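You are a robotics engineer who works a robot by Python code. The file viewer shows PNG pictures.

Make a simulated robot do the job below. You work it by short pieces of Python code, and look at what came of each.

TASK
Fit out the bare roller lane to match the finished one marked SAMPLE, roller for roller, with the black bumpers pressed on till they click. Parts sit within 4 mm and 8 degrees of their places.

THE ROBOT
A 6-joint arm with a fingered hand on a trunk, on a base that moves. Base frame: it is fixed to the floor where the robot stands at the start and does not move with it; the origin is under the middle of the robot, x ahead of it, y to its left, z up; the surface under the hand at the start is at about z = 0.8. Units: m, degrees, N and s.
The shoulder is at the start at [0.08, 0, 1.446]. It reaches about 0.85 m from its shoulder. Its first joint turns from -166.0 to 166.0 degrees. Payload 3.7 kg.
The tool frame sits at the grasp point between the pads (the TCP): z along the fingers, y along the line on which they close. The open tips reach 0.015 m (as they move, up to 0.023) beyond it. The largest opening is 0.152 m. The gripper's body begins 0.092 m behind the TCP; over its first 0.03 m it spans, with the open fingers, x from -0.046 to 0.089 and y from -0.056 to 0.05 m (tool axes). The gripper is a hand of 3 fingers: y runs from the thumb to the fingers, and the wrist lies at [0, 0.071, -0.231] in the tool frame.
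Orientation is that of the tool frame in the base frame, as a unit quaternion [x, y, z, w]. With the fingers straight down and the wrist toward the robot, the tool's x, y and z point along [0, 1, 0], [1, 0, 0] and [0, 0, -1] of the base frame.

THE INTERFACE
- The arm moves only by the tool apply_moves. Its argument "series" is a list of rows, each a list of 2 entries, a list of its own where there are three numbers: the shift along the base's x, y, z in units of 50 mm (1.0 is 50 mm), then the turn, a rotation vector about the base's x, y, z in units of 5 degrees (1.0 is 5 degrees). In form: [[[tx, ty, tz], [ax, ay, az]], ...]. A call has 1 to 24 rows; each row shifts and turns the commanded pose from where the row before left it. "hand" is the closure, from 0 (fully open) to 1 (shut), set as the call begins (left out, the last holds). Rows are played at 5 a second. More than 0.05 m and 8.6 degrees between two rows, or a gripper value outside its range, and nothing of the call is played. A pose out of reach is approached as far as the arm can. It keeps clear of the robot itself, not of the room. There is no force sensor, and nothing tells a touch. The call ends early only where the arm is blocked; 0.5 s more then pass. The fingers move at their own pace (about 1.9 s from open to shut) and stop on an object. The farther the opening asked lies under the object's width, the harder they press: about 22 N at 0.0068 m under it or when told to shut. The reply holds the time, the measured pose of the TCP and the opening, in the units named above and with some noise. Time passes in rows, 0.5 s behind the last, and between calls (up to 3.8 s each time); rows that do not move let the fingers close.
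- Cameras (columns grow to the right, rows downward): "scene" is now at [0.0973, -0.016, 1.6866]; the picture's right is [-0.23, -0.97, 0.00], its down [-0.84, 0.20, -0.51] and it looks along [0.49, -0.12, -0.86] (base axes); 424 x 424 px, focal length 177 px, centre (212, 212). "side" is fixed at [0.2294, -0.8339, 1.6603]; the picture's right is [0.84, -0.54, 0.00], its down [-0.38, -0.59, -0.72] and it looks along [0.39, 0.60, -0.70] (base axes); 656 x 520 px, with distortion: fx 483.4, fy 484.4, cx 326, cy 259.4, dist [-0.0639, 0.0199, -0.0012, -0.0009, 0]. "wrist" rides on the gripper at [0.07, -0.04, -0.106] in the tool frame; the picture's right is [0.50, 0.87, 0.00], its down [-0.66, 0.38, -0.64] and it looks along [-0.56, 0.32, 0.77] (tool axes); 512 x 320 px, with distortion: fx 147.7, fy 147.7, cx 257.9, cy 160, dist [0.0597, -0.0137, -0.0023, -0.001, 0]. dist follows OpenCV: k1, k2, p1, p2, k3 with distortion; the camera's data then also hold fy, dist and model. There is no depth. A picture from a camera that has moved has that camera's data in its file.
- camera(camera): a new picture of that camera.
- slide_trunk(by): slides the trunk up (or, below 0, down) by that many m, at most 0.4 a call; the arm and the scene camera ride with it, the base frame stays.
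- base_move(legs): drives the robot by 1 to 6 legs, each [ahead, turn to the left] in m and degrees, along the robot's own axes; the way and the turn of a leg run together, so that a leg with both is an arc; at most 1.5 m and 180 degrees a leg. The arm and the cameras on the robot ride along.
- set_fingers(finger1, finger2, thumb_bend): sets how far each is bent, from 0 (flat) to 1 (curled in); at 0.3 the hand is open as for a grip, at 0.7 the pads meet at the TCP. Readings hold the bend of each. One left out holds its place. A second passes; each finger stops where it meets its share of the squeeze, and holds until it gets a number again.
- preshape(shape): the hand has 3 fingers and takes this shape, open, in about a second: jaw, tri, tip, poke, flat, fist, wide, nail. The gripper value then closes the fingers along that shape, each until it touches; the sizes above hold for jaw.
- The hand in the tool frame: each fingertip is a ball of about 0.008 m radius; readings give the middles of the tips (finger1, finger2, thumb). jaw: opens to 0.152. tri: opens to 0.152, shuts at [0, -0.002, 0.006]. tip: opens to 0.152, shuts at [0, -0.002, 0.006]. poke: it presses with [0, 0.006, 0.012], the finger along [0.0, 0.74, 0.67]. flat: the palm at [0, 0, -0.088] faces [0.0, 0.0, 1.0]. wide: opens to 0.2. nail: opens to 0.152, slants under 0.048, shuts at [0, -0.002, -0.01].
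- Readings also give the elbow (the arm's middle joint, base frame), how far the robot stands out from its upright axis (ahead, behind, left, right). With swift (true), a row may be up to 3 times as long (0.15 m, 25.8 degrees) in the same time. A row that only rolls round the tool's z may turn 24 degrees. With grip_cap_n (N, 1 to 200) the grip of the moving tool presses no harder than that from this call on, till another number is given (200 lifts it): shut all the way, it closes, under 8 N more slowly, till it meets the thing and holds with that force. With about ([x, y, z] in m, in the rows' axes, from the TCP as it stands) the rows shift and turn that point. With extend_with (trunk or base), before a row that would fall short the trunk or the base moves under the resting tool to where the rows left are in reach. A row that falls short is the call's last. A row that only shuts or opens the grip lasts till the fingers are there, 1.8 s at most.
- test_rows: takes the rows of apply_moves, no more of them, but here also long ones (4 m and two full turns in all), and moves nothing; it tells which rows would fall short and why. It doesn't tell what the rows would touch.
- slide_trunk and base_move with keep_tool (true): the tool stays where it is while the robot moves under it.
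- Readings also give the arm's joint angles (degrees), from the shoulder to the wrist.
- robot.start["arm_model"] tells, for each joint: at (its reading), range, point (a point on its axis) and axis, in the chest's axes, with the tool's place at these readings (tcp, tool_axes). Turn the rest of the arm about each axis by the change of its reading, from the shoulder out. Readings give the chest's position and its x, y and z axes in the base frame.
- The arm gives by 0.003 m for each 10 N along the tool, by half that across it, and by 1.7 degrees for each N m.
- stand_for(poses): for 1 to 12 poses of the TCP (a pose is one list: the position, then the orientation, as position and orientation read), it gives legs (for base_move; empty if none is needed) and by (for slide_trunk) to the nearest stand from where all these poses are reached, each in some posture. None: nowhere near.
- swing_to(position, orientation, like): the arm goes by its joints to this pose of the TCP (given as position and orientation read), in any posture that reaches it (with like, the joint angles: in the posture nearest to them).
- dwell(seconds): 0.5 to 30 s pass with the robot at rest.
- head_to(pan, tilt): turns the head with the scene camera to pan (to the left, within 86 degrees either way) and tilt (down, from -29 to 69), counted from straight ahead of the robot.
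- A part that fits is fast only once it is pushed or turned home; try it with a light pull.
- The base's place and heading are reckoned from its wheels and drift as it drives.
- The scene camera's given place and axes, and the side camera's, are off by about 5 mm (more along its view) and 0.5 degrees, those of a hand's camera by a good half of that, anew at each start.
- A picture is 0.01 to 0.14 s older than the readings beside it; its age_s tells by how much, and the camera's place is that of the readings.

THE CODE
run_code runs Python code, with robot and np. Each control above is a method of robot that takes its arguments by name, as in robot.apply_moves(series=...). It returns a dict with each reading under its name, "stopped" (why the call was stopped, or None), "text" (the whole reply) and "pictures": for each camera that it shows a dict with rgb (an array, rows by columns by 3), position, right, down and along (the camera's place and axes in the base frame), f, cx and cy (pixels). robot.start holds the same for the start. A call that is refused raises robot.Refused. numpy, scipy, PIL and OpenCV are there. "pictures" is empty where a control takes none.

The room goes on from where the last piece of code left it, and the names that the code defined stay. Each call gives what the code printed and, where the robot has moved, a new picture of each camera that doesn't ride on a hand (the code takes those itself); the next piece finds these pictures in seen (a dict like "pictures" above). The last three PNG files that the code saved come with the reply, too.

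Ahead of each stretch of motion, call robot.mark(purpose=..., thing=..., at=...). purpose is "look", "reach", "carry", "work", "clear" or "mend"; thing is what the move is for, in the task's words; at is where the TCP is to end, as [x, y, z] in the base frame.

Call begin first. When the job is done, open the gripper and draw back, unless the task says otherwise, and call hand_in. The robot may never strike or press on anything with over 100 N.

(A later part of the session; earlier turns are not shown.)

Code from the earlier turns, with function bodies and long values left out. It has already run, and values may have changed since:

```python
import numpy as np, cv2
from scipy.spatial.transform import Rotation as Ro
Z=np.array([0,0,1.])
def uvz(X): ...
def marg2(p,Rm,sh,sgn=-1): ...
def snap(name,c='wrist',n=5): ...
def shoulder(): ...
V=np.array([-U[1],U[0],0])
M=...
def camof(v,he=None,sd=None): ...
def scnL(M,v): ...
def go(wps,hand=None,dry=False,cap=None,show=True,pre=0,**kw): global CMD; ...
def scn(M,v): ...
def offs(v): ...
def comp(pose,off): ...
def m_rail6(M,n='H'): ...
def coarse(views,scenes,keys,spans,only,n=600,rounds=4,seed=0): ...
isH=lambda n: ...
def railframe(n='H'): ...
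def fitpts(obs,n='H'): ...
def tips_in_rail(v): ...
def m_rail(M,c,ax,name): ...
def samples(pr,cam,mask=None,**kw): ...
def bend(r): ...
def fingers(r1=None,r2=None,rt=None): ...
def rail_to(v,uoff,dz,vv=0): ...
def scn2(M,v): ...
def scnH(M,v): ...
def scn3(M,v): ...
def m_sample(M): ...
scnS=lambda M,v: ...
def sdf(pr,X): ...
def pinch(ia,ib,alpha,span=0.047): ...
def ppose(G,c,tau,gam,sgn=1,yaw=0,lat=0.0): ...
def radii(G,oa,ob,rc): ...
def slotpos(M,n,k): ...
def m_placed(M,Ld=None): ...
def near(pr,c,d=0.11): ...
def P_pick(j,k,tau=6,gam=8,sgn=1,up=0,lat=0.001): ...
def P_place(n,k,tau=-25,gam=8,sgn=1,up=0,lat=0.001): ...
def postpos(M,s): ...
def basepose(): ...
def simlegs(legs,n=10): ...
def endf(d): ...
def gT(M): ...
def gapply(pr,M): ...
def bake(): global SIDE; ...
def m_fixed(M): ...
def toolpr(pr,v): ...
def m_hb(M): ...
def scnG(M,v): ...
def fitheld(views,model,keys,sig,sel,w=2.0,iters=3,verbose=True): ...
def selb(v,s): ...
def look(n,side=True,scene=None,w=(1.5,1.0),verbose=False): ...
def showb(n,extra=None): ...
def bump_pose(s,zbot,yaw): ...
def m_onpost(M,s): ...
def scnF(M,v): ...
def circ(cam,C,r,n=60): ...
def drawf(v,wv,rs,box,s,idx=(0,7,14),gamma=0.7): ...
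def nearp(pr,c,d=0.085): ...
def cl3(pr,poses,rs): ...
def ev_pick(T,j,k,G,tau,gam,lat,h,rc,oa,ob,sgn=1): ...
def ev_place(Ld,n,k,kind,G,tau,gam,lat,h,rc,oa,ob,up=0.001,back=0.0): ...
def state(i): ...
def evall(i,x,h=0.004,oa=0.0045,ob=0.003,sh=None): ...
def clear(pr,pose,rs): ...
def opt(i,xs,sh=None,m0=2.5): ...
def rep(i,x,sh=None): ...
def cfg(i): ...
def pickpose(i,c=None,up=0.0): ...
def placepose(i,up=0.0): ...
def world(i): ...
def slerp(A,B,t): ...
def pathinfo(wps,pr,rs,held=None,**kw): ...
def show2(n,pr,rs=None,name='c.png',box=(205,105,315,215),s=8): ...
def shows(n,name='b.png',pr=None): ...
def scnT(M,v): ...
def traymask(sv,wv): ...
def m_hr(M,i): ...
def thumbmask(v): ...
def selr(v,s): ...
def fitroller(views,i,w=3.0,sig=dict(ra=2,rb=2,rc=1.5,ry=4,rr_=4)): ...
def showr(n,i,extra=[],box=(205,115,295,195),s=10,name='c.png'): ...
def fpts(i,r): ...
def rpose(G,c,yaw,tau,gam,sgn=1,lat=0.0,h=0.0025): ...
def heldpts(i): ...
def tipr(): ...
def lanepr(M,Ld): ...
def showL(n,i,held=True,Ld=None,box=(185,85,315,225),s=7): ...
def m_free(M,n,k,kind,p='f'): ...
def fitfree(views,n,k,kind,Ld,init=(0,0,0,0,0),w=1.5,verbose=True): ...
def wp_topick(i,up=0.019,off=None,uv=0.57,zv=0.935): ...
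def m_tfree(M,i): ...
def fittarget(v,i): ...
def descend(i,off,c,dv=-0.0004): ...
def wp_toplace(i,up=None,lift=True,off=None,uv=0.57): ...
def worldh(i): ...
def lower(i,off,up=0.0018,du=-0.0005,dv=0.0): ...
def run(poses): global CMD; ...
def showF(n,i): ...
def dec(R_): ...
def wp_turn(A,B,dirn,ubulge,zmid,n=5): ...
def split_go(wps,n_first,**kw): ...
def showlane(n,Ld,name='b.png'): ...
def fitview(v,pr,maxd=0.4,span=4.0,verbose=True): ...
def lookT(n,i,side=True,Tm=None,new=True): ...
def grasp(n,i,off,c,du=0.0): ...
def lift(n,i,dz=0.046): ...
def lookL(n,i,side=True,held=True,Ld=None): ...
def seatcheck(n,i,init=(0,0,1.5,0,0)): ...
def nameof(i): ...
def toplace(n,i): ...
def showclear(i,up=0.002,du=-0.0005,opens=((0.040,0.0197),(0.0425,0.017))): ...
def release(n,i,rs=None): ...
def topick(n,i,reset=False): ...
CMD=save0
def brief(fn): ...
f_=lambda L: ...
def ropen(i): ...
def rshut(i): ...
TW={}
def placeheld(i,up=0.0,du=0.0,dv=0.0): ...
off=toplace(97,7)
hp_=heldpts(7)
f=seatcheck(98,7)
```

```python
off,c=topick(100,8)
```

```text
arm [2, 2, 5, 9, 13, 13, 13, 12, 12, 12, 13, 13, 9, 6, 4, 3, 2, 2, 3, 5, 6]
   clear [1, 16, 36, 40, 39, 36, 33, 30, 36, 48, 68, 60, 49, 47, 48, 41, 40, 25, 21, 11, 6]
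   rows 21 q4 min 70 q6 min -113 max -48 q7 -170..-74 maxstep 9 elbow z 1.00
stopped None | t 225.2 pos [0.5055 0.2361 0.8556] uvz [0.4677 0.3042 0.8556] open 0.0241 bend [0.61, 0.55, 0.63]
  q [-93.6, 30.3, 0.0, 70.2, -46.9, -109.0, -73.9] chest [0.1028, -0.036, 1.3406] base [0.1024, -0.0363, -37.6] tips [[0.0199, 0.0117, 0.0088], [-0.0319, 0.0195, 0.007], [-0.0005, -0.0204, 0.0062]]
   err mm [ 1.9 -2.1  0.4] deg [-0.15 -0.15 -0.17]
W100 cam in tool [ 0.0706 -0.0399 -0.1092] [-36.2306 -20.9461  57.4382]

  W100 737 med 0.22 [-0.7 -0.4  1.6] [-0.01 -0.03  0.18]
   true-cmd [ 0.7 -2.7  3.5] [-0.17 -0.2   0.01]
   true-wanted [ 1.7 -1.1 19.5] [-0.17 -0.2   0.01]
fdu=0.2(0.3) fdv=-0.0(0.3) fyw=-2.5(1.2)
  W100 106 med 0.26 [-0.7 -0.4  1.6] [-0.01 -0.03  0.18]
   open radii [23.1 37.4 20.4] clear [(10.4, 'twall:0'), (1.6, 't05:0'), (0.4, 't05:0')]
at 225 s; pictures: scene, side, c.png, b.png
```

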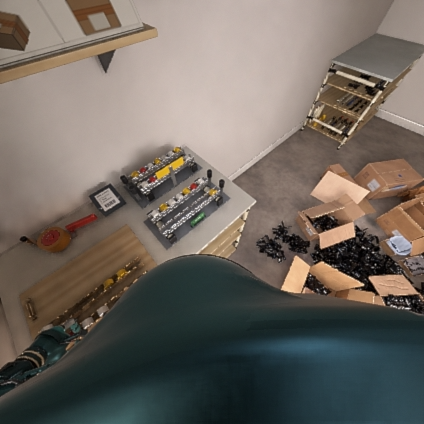

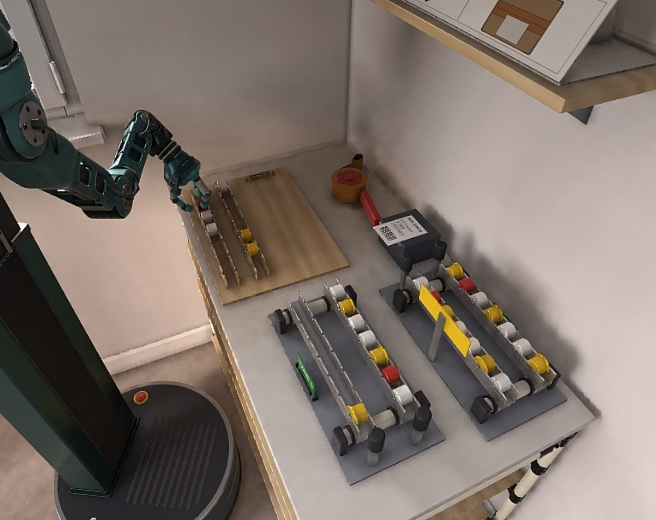

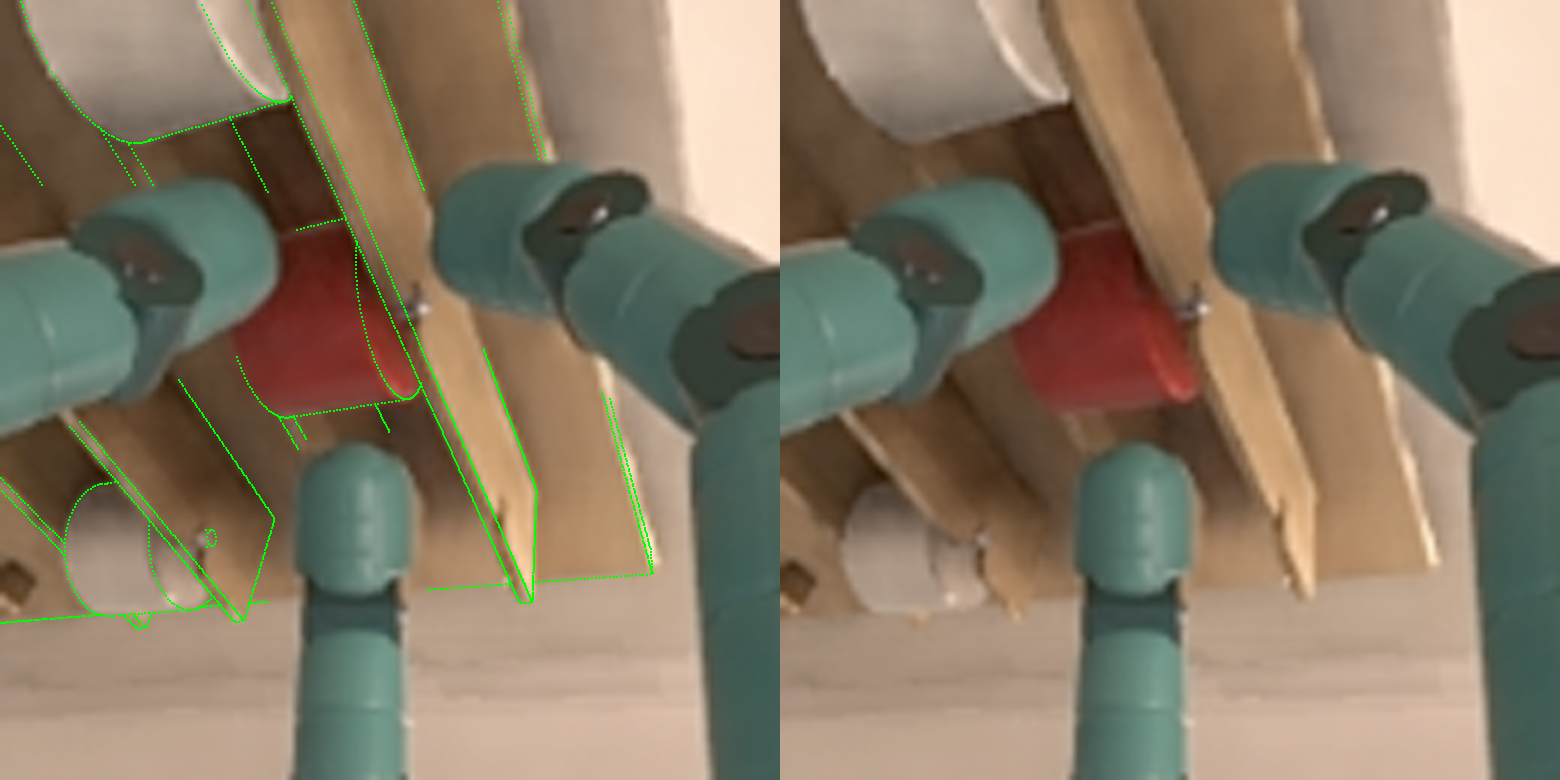

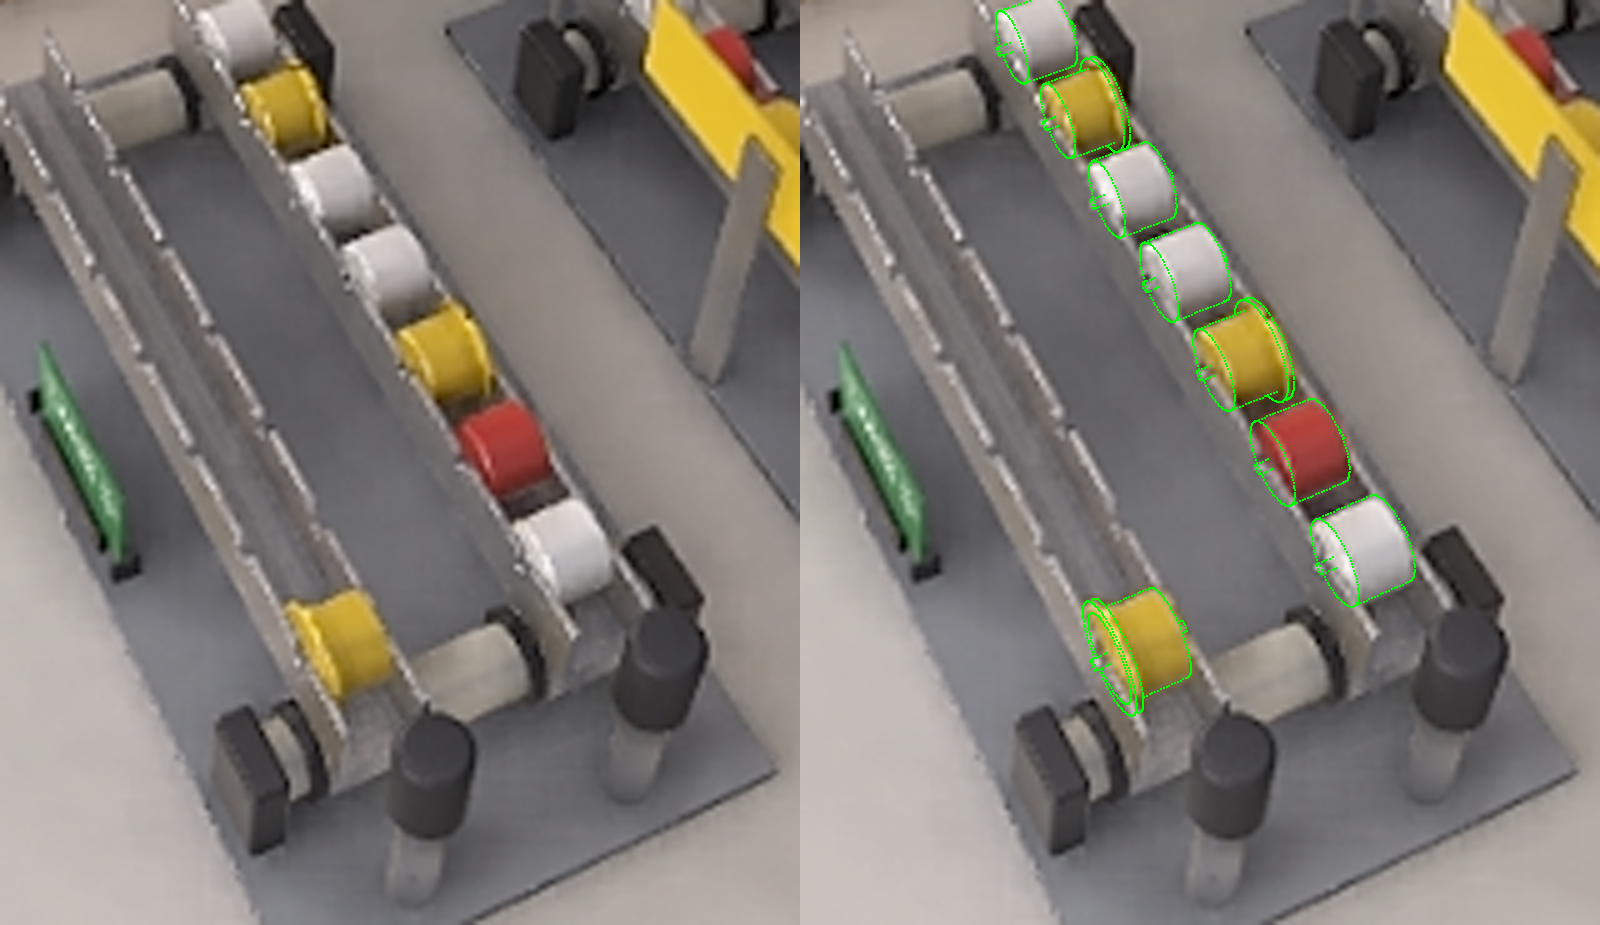

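```python
c8=c-V*0.0007
grasp(101,8,off,c8)
```

```text
rows 3 q4 min 67 q6 min -108 max -106 q7 -73..-71 maxstep 2 elbow z 1.06
stopped None | t 226.2 pos [0.5044 0.2373 0.8371] uvz [0.4665 0.3052 0.8371] open 0.0241 bend [0.61, 0.55, 0.63]
  q [-93.6, 29.8, 0.0, 67.0, -45.5, -106.0, -71.3] chest [0.1027, -0.0358, 1.3407] base [0.1024, -0.0363, -37.6] tips [[0.0199, 0.0117, 0.0088], [-0.0319, 0.0195, 0.007], [-0.0005, -0.0204, 0.0062]]
   err mm [ 2.3 -1.6  1.4] deg [0.08 0.08 0.36]
W101 cam in tool [ 0.0705 -0.0399 -0.1075] [-36.2692 -21.0851  57.4387]

  W101 737 med 0.22 [-1.6 -1.2  1. ] [-0.1  -0.01  0.17]
   true-cmd [ 0.5 -2.9  3.1] [ 0.01 -0.01  0.51]
   true-wanted [-0.1 -0.7 -0.4] [0.17 0.19 0.49]
   vs roller [-0.3 -0.  -0.4]
stopped None | t 227.5 pos [0.5035 0.2372 0.8376] uvz [0.4656 0.305  0.8376] open 0.021 bend [0.61, 0.57, 0.64]
  q [-93.6, 29.9, 0.0, 66.9, -45.5, -105.9, -71.3] chest [0.1029, -0.0355, 1.3406] base [0.1024, -0.0363, -37.6] tips [[0.0199, 0.0117, 0.0088], [-0.0288, 0.0171, 0.0072], [-0.0003, -0.0192, 0.0042]]
   radii [23.1 33.5 19.2]
W102 cam in tool [ 0.07   -0.0395 -0.1059] [-36.1858 -20.7402  57.4896]
at 228 s; pictures: scene, side, c.png, a.png
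```

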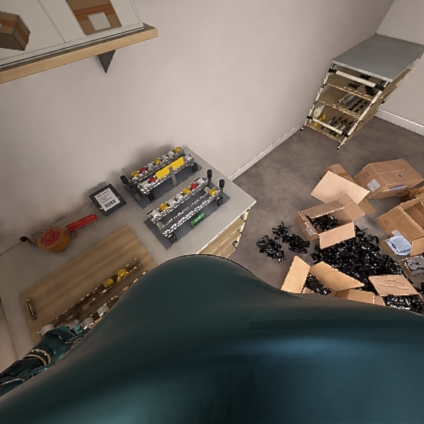

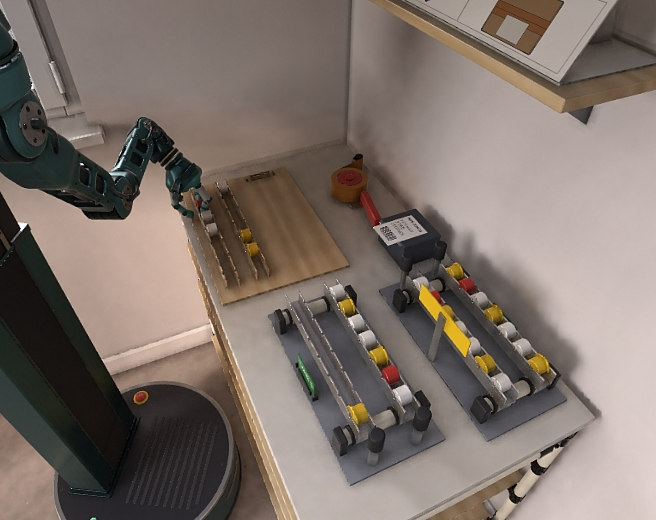

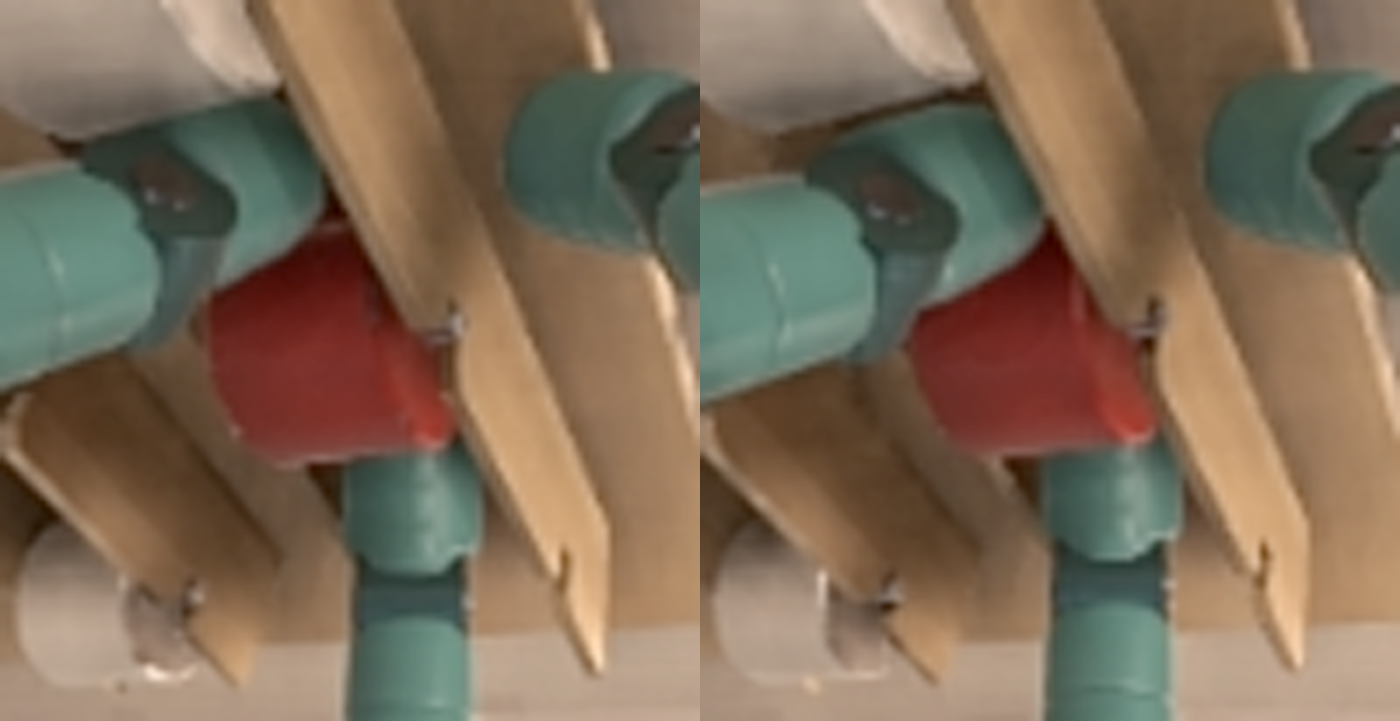

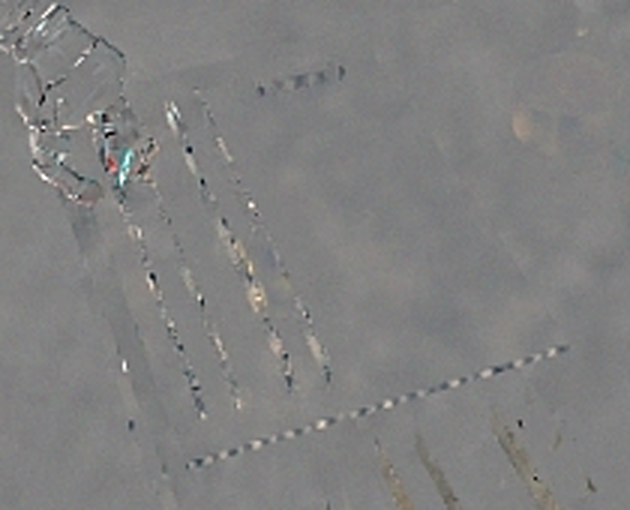

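```python
lift(103,8); showclear(8,opens=((0.0385,0.0215),(0.040,0.022)))
```

```text
rows 4 q4 min 68 q6 min -113 max -107 q7 -78..-71 maxstep 4 elbow z 1.06
stopped None | t 228.8 pos [0.505  0.2389 0.8836] uvz [0.4668 0.3069 0.8836] open 0.0225 bend [0.61, 0.58, 0.64]
  q [-93.6, 30.9, 0.0, 75.3, -47.8, -112.4, -78.4] chest [0.1028, -0.0359, 1.3406] base [0.1024, -0.0363, -37.6] tips [[0.0199, 0.0117, 0.0088], [-0.0286, 0.016, 0.0078], [-0.0001, -0.02, 0.006]]
   err mm [2.6 0.1 1.9] deg [-0.03  0.03  0.35]
W103 cam in tool [ 0.0696 -0.0398 -0.1064] [-36.379  -20.8232  57.4722]
ra=0.1(0.2) rb=-2.0(0.3) rc=-0.9(0.3) ry=3.5(0.3) rr_=1.5(0.3) n [257] med 0.24
   radii [23.1 32.8 20. ]
shut [(11.7, 'Aslot'), (3.1, 'Awall'), (3.5, 'rA0f')] arm 10.9
open 0.0385 0.0215 [(11.7, 'Aslot'), (1.3, 'Awall'), (3.6, 'rA0f')] own [11.7, 3.9, 0.6]
open 0.04 0.022 [(11.7, 'Aslot'), (0.6, 'Awall'), (3.7, 'rA0f')] own [11.7, 5.2, 1.0]
at 229 s; pictures: scene, side, a.png
```

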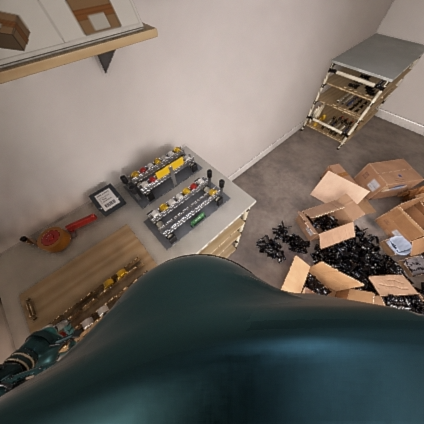

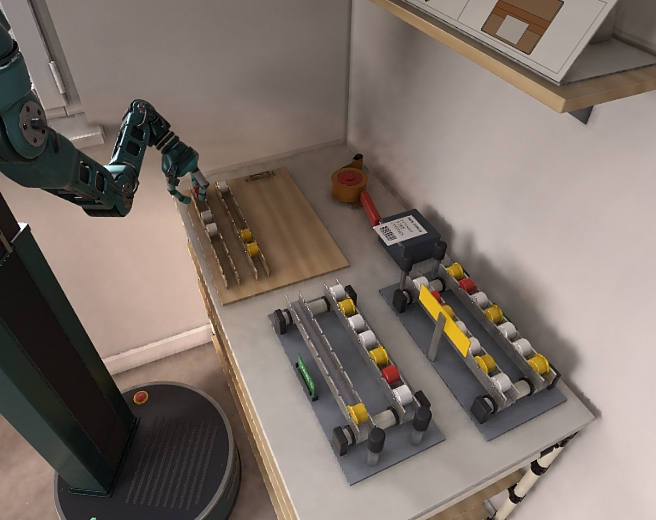

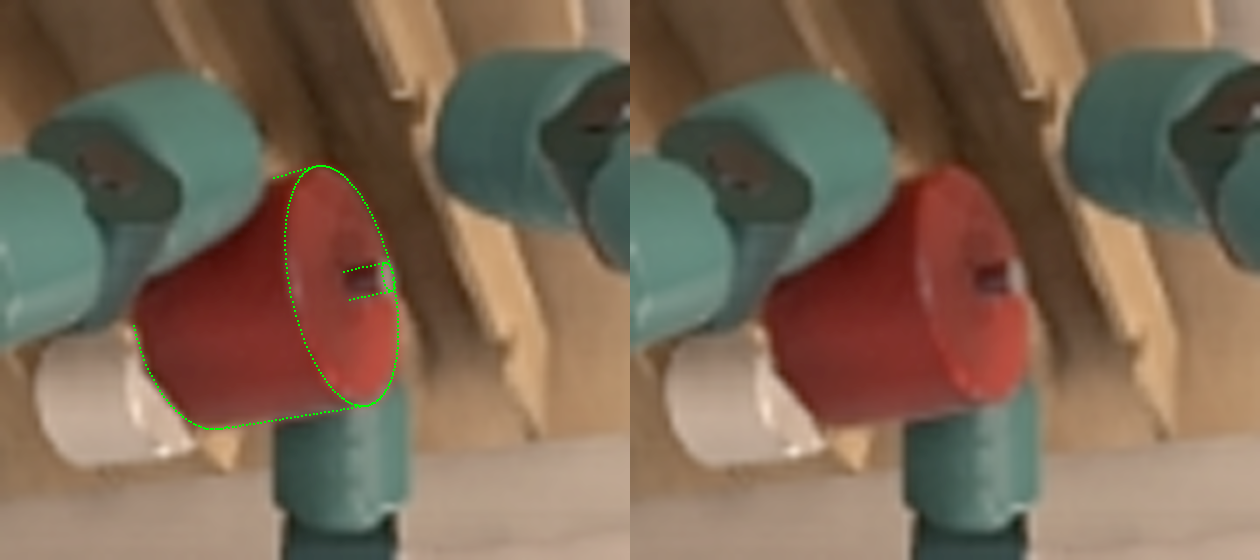

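```python
off=toplace(104,8); showclear(8,opens=((0.0385,0.0215),(0.040,0.022),(0.038,0.023)))
```

```text
arm [2, 2, 2, 3, 5, 8, 11, 15, 15, 14, 14, 13, 13, 13, 13, 10, 8, 8, 9]
   clear [26, 32, 43, 43, 41, 45, 62, 68, 77, 47, 30, 30, 30, 31, 31, 27, 21, 10, 4]
   rows 19 q4 min 79 q6 min -113 max -54 q7 -164..-82 maxstep 8 elbow z 1.00
stopped None | t 233.0 pos [ 0.4901 -0.4813  0.9133] uvz [ 0.5523 -0.4084  0.9133] open 0.0202 bend [0.61, 0.57, 0.65]
  q [6.2, 12.1, 0.0, 103.2, -20.6, -54.0, -163.5] chest [0.1026, -0.0359, 1.3406] base [0.1024, -0.0363, -37.6] tips [[0.0199, 0.0117, 0.0088], [-0.0281, 0.0167, 0.0072], [-0.0003, -0.0178, 0.005]]
   err mm [ 2.4 -0.8  0.3] deg [ 0.6  -0.17  0.17]
W104 cam in tool [ 0.0721 -0.0393 -0.1089] [-36.0443 -20.8746  57.4924]
ra=-0.1(0.3) rb=-0.3(0.5) rc=-8.1(0.5) ry=1.1(0.6) rr_=8.0(0.6) n [192] med 0.47

  W104 1016 med 0.29 [-1.1  0.4  2. ] [0.   0.01 0.04]
   true-cmd [-0.1 -0.5  3.5] [ 0.49 -0.15  0.16]
   roller-seat [-1.2 -1.6 23.3] yaw -4.6 roll 5.1
shut [(11.2, 'Aslot'), (2.4, 'Awall'), (5.8, 'rA0f')] arm 3.6
open 0.0385 0.0215 [(11.2, 'Aslot'), (4.1, 'Awall'), (5.9, 'rA0f')] own [12.3, 4.6, 2.9]
open 0.04 0.022 [(11.2, 'Aslot'), (4.6, 'Awall'), (6.0, 'rA0f')] own [12.3, 6.0, 3.3]
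open 0.038 0.023 [(11.2, 'Aslot'), (3.9, 'Awall'), (6.2, 'rA0f')] own [12.3, 4.1, 4.1]
at 233 s; pictures: scene, side, c.png, b.png
```

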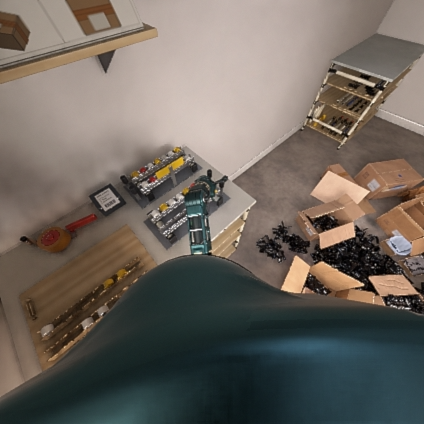

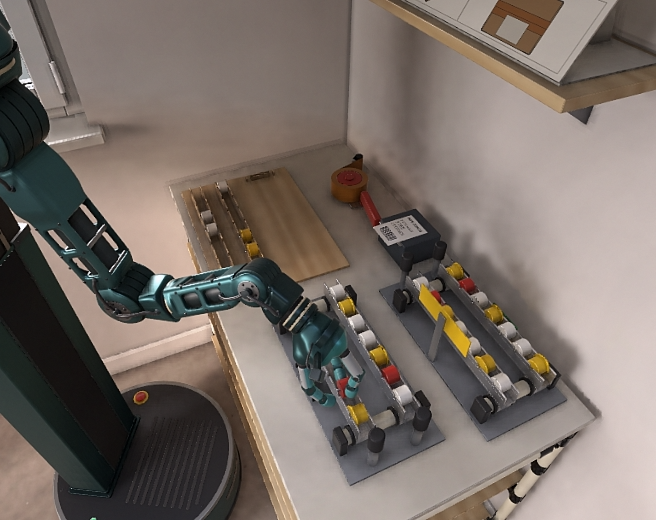

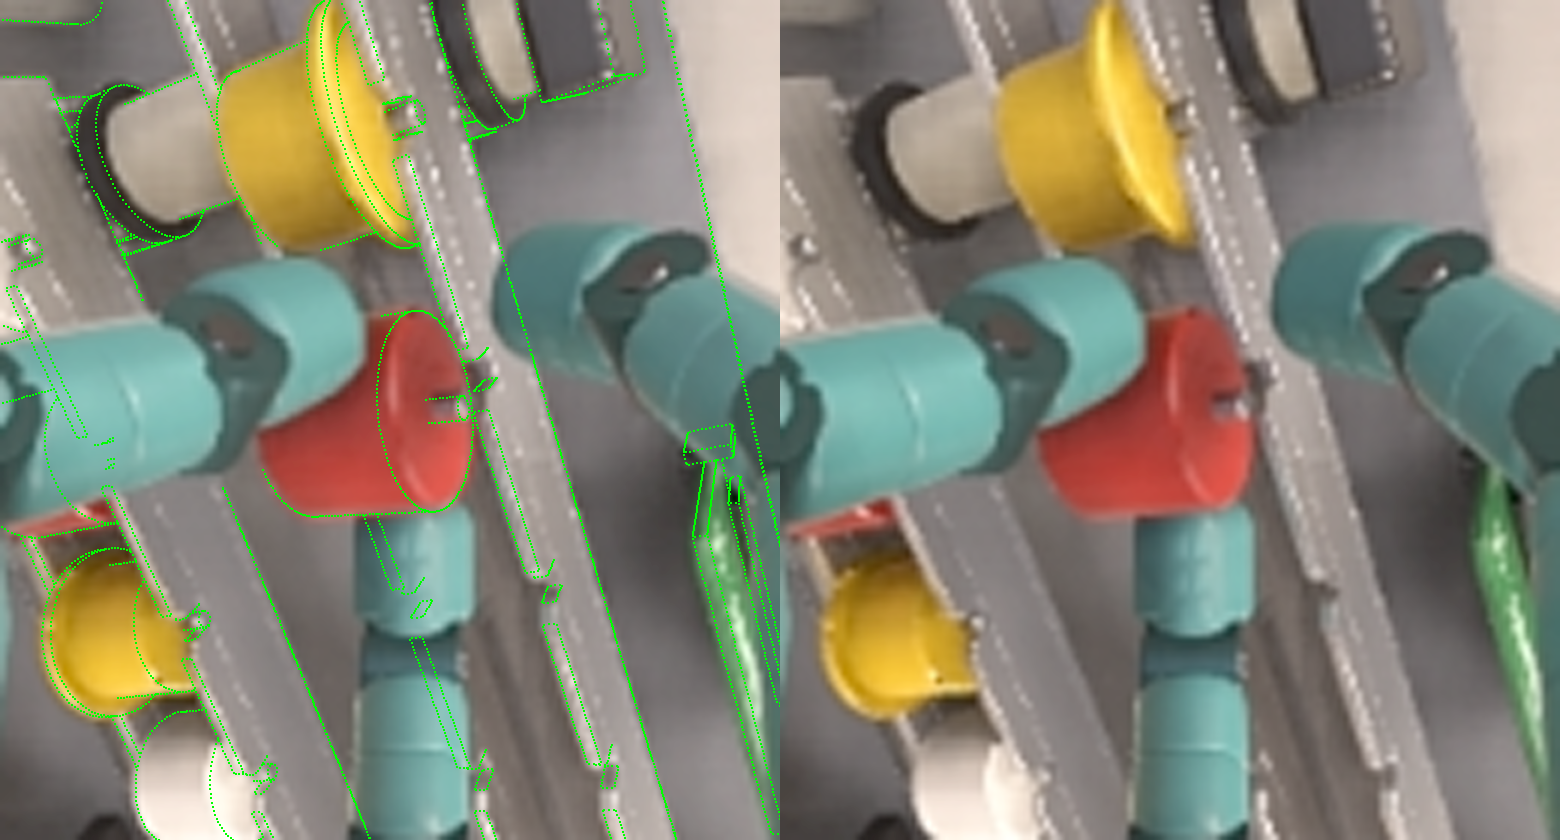

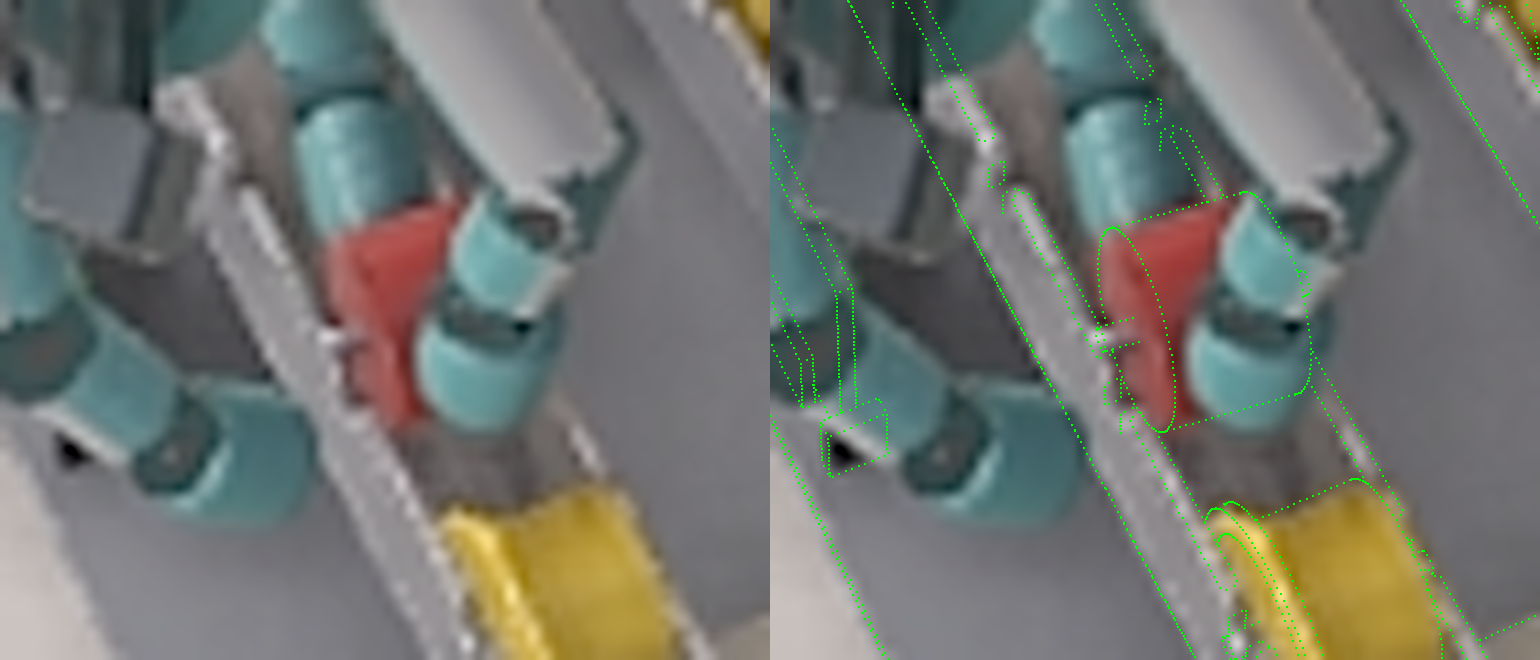

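```python
brief(lookL); brief(fitroller); brief(seatcheck)
snap('W105'); M.update(ra=-0.1,rb=-0.3,rc=-8.1,ry=1.1,rr_=8.0)
D=fitroller('W105',8,w=2.5,sig=dict(ra=2,rb=2,rc=2,ry=5,rr_=5))
D=fitroller('W105',8,w=1.5,sig=dict(ra=2,rb=2,rc=2,ry=5,rr_=5))
showr(105,8,name='a.png',s=9); print(np.round(np.array(tipr())*1e3,1))
```

```text
lookL (n, i, side=True, held=True, Ld=None) W%d n % ->v; snap v () ; Ld J state i () 1 [] J Ld ->Ld; side J snap S%d n % side 5 () ; held J fitroller v i 2.0 dict 1 0.5 0.5 3 3 ('ra', 'rb', 'rc', 'ry', 'rr_') () ('w', 'sig') () ; camof v () ->c; handmask PICS v [] () astype np uint8 () ->m; proj ('c', 'c') hand [] 0 [] heldpts i () c hand [] 1 [] T @ + () ->uv; np zeros_like m () ->k; cv2 fillConvexPoly k cv2 convexHull uv round () astype np int32 () () 1 () ; m cv2 dilate k np ones (5, 5) np uint8 () () | 0 > PICS v [] mask ->None; fitview v lanepr M Ld () 0.33 3.4 ('maxd', 'span') () ; offs v () ->o; held J toolpr m_hr M i () v () 0 [] ->b; slotpos M SEQ i [] 1 [] () () ->('c', 'ax'); ('ax', 'b') 1 [] c - @ 1000.0 * ->('d', 'ax'); b 2 [] 2 [] @ ->a; print    roller-seat d round 1 () yaw %.1f roll %.1f np degrees a 1 [] () np degrees a 2 [] () % () ; ('o', 'd') ret o ret

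fitroller (views, i, w=3.0, sig={'ra': 2, 'rb': 2, 'rc': 1.5, 'ry': 4, 'rr_': 4}) fitheld views i <fn> RK sig selr w 3 False ('w', 'iters', 'verbose') () ; fitheld views i <fn> RK sig selr 1.5 2 ('w', 'iters') () ret

seatcheck (n, i, init=(0, 0, 1.5, 0, 0)) W%d n % ->v; lookL ('n', 'i') False ('held',) () ; thumbmask v () PICS v [] mask ->None; fitfree v SEQ i [] 1 [] SEQ i [] 2 [] state i () 1 [] () init init () ->f; showF ('n', 'i') () ; f ret

W105 cam in tool [ 0.0721 -0.0393 -0.1089] [-36.0443 -20.8746  57.4924]
Traceback (most recent call last):
  File "code169", line 3, in <module>
    D=fitroller('W105',8,w=2.5,sig=dict(ra=2,rb=2,rc=2,ry=5,rr_=5))
KeyError: 'W'
at 233 s; pictures: none, as the robot has not moved
```

```python
D=fitroller(['W105'],8,w=2.5,sig=dict(ra=2,rb=2,rc=2,ry=5,rr_=5))
D=fitroller(['W105'],8,w=1.5,sig=dict(ra=2,rb=2,rc=2,ry=5,rr_=5))
showr(105,8,name='a.png',s=9); print(np.round(np.array(tipr())*1e3,1))
hp_=heldpts(8); hp,hR=camof('W104')['hand']; pr=nearp(worldh(8),hp); d,w=sdf(pr,hp+hp_@hR.T); print('now clear',d.min()*1e3,pr[w[d.argmin()]][4])
for du in (-0.0006,0):
    Qt=placeheld(8,0.002,du=du); ds=[]
    for z in (0.008,0.012,0.02,0.024):
        d,w=sdf(pr,Qt[0]+Z*z+hp_@Qt[1].T); ds.append((round(float(d.min())*1e3,1),pr[w[d.argmin()]][4]))
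    print(du,ds,uvz(comp(Qt,off)[0]-CMD[0])*1e3,np.degrees(Ro.from_matrix(comp(Qt,off)[1]@CMD[1].T).as_rotvec()))
showclear(8,opens=((0.0385,0.0215),(0.040,0.019)))
```

```text
ra=-0.8(0.2) rb=-0.7(0.4) rc=-7.9(0.5) ry=-0.4(0.4) rr_=4.9(0.4) n [233] med 0.32
ra=-0.7(0.2) rb=-0.5(0.4) rc=-8.0(0.4) ry=-0.2(0.4) rr_=4.6(0.4) n [229] med 0.34
[23.1 32.7 17.8]
now clear 0.8694860640798113 Awall
-0.0006 [(1.0, 'Aslot'), (1.0, 'Awall'), (1.0, 'Awall'), (3.3, 'Awall')] [  1.1302   0.7641 -21.7501] [-0.8261 -1.2522  4.7074]
0 [(1.6, 'Alow'), (1.6, 'Aslot'), (1.6, 'Awall'), (3.6, 'Awall')] [  1.7302   0.7609 -21.7501] [-0.8261 -1.2522  4.7074]
shut [(10.7, 'Awall'), (3.1, 'Awall'), (8.3, 'rA0f')] arm 2.8
open 0.0385 0.0215 [(10.7, 'Awall'), (4.8, 'Awall'), (8.6, 'rA0f')] own [12.9, 5.3, 4.5]
open 0.04 0.019 [(10.7, 'Awall'), (4.8, 'Awall'), (8.3, 'rA0f')] own [12.9, 6.6, 2.6]
at 233 s; pictures: a.png
```

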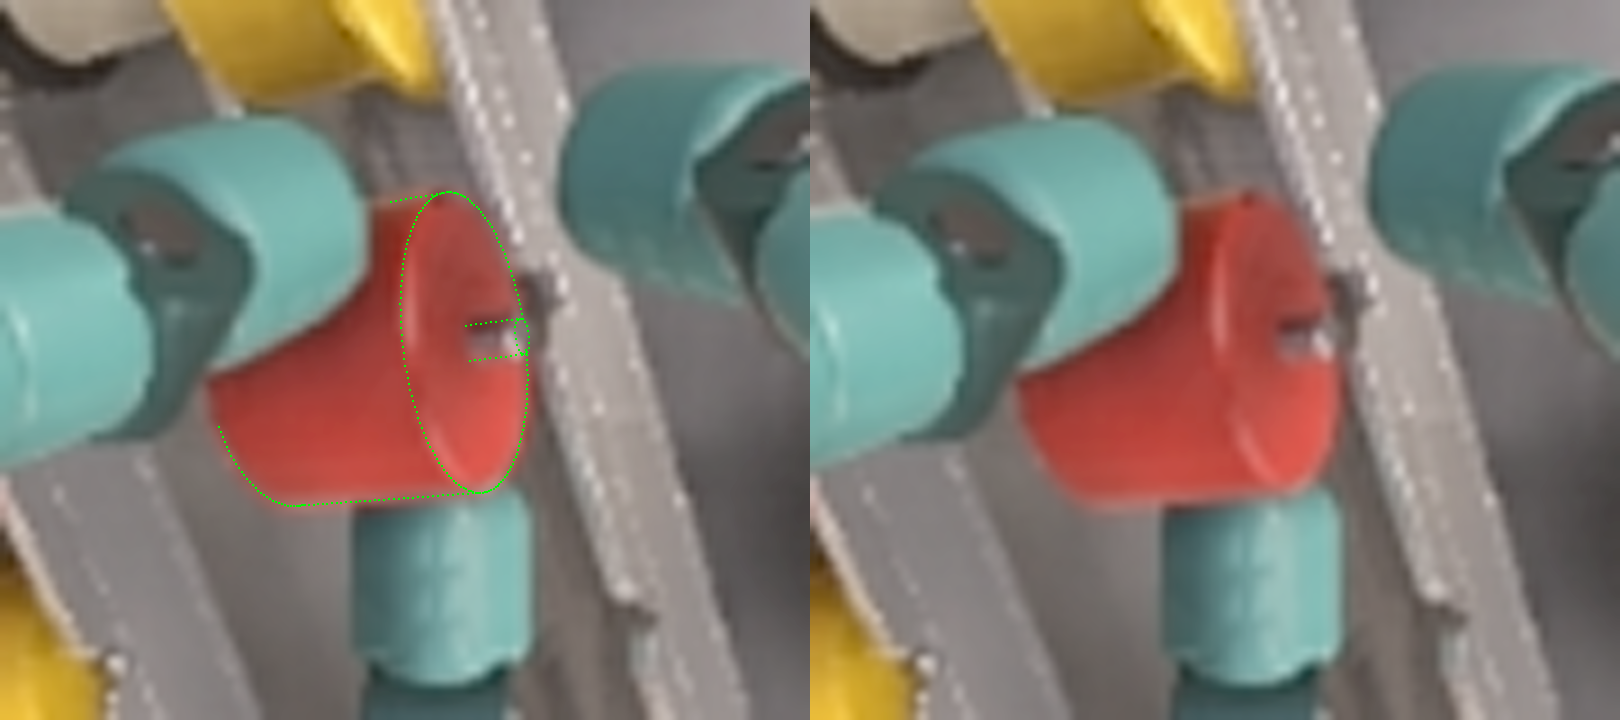

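```python
lower(8,off,du=-0.0003,up=0.002,dv=0.0); f=seatcheck(106,8); print(f)
```

```text
move [  1.4   0.8 -21.8] arm 3.7 [(10.2, 'Awall'), (3.6, 'Awall'), (8.5, 'rA0f')] [(10.2, 'Awall'), (4.1, 'Awall'), (8.9, 'rA0f')]
stopped None | t 234.4 pos [ 0.4911 -0.4802  0.8934] uvz [ 0.5532 -0.4072  0.8934] open 0.0202 bend [0.61, 0.57, 0.65]
  q [7.9, 9.7, 0.0, 100.8, -15.0, -46.1, -168.4] chest [0.1027, -0.0362, 1.3406] base [0.1024, -0.0363, -37.6] tips [[0.0199, 0.0117, 0.0088], [-0.0281, 0.0167, 0.0072], [-0.0003, -0.0178, 0.005]]
   err mm [ 1.8 -0.3  2.2]
W106 cam in tool [ 0.0707 -0.0399 -0.1067] [-36.1663 -21.0234  57.3721]

  W106 1074 med 0.30 [-0.8  0.8  1.6] [-0.01  0.01  0.03]
   true-cmd [0.7 0.4 4.1] [0.13 0.03 0.26]
fdu=0.3(0.7) fdv=1.2(0.5) fdz=2.3(1.0) fyw=1.2(1.0) frl=0.2(1.5)
  W106 140 med 0.24 [-0.8  0.8  1.6] [-0.01  0.01  0.03]
[0.2918 1.1728 2.2847 1.2063 0.154 ]
at 234 s; pictures: scene, side, c.png, b.png
```

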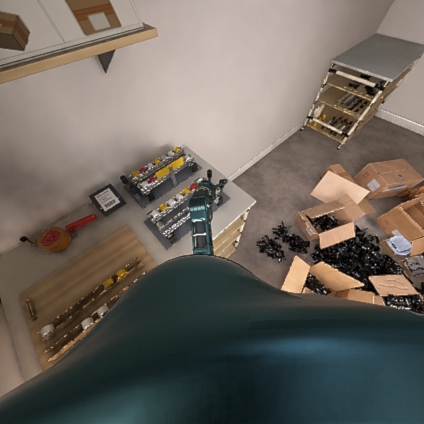

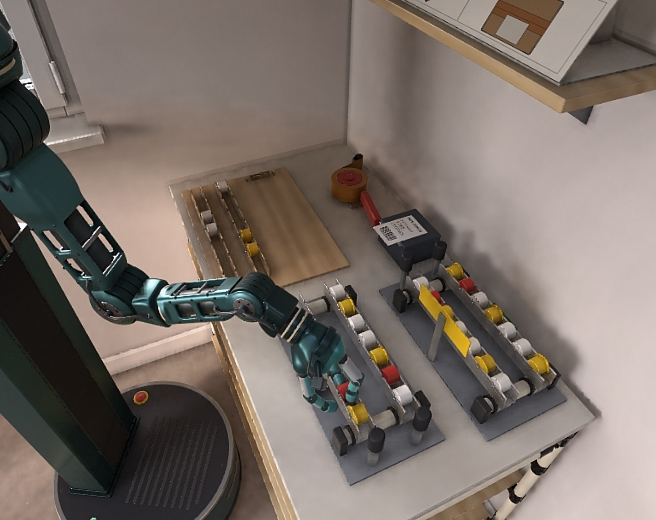

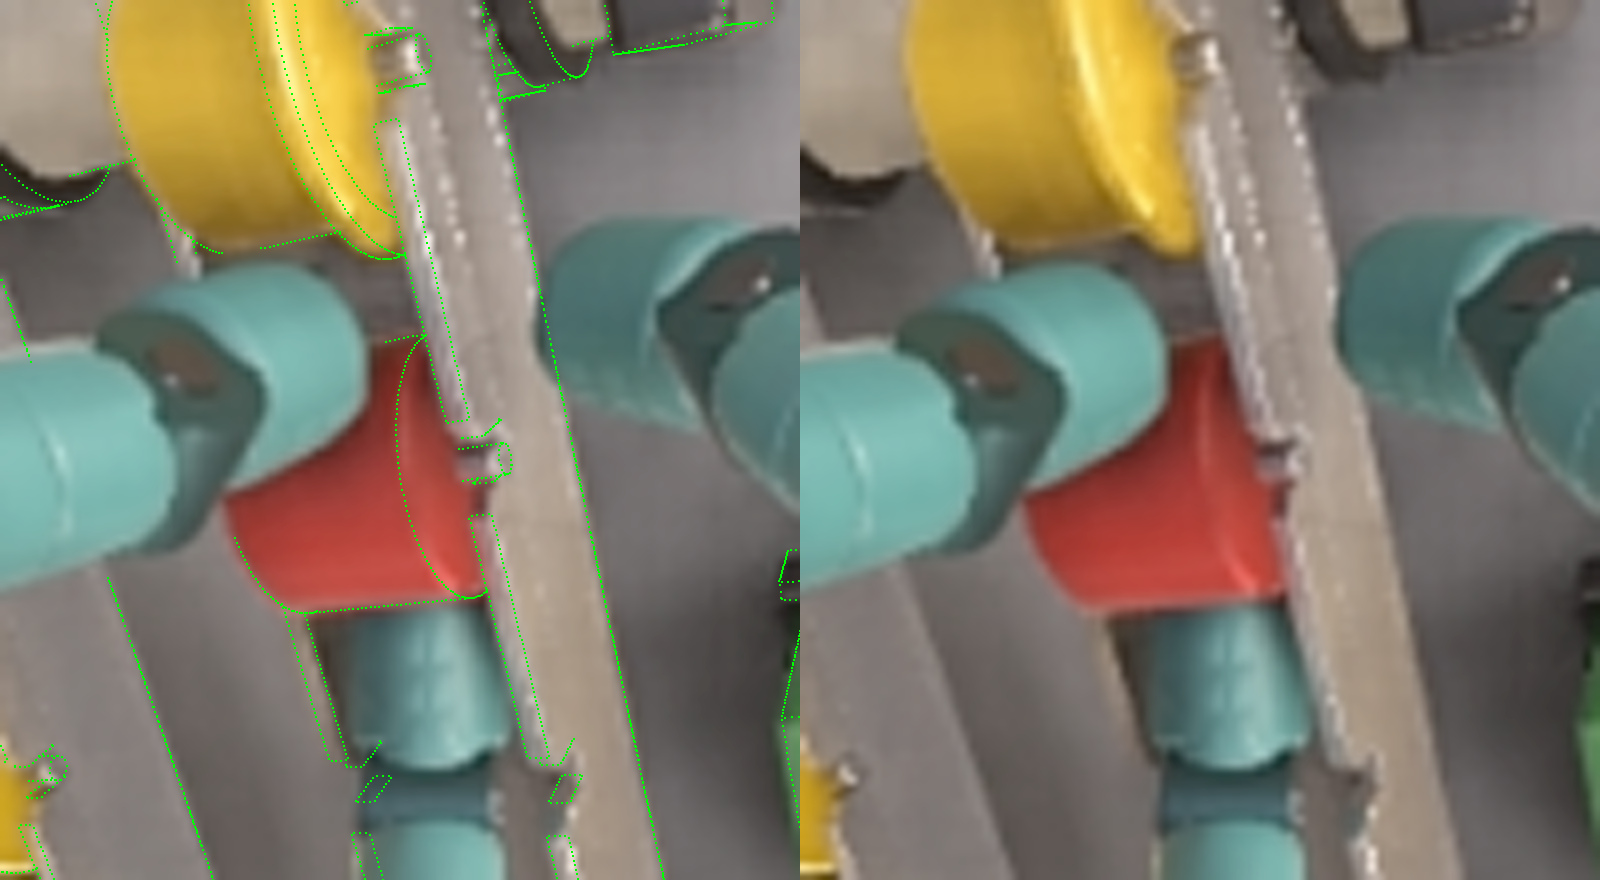

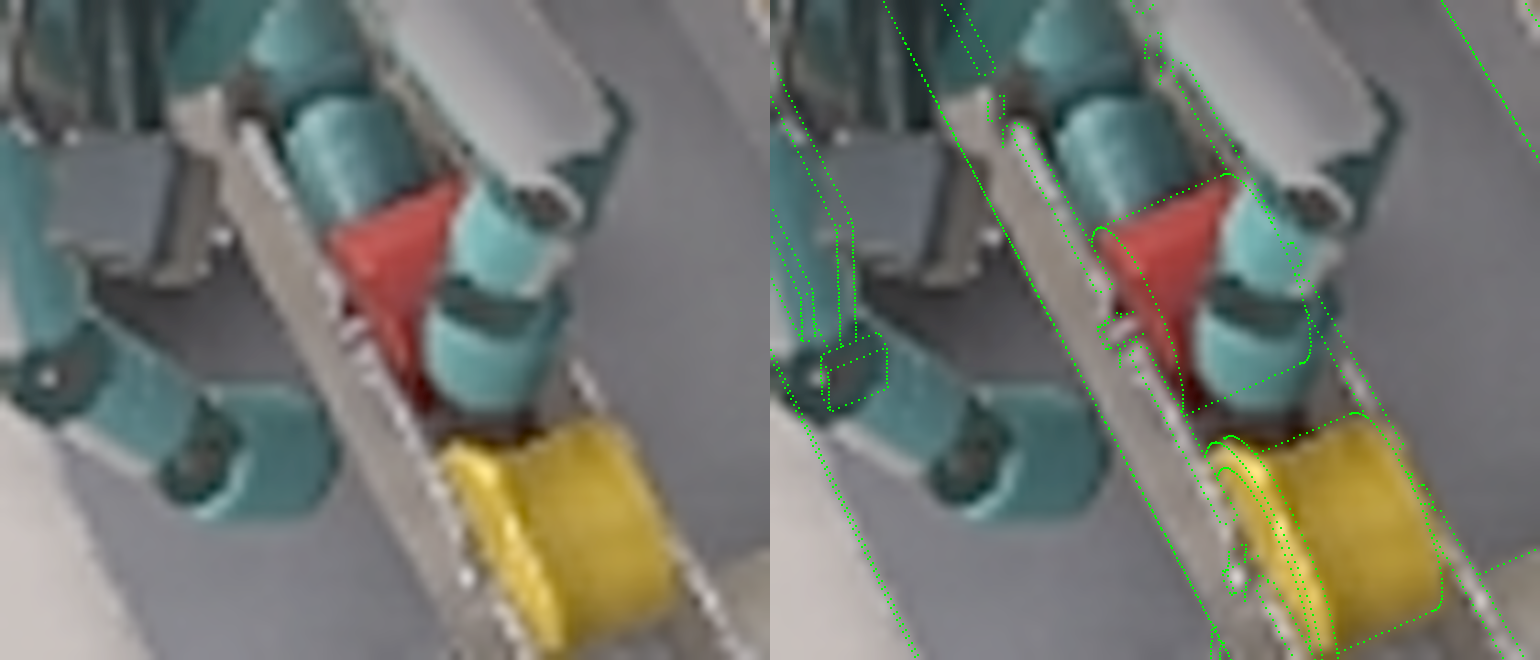

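```python
release(107,8,rs=(None,0.0398,0.020))
```

```text
stopped None | t 235.4 pos [ 0.4909 -0.4802  0.8936] uvz [ 0.553  -0.4072  0.8936] open 0.0243 bend [0.61, 0.53, 0.63]
  q [7.9, 9.7, 0.0, 100.8, -15.0, -46.1, -168.4] chest [0.1026, -0.0361, 1.3406] base [0.1024, -0.0363, -37.6] tips [[0.0199, 0.0117, 0.0088], [-0.0345, 0.02, 0.0069], [0.0003, -0.0224, 0.0062]]
W107 cam in tool [ 0.0707 -0.0399 -0.1068] [-36.1496 -21.0343  57.3476]

  W107 1070 med 0.32 [-0.8  0.8  1.5] [ 0.   -0.    0.04]
   true-cmd [0.4 0.3 4.2] [0.15 0.02 0.24]
fdu=1.4(0.7) fdv=1.0(0.4) fdz=-0.9(1.0) fyw=-0.8(0.9) frl=-4.8(1.7)
  W107 141 med 0.23 [-0.8  0.8  1.5] [ 0.   -0.    0.04]
   own clearance [12.3  7.3  5.1]
at 235 s; pictures: scene, side, a.png, b.png
```

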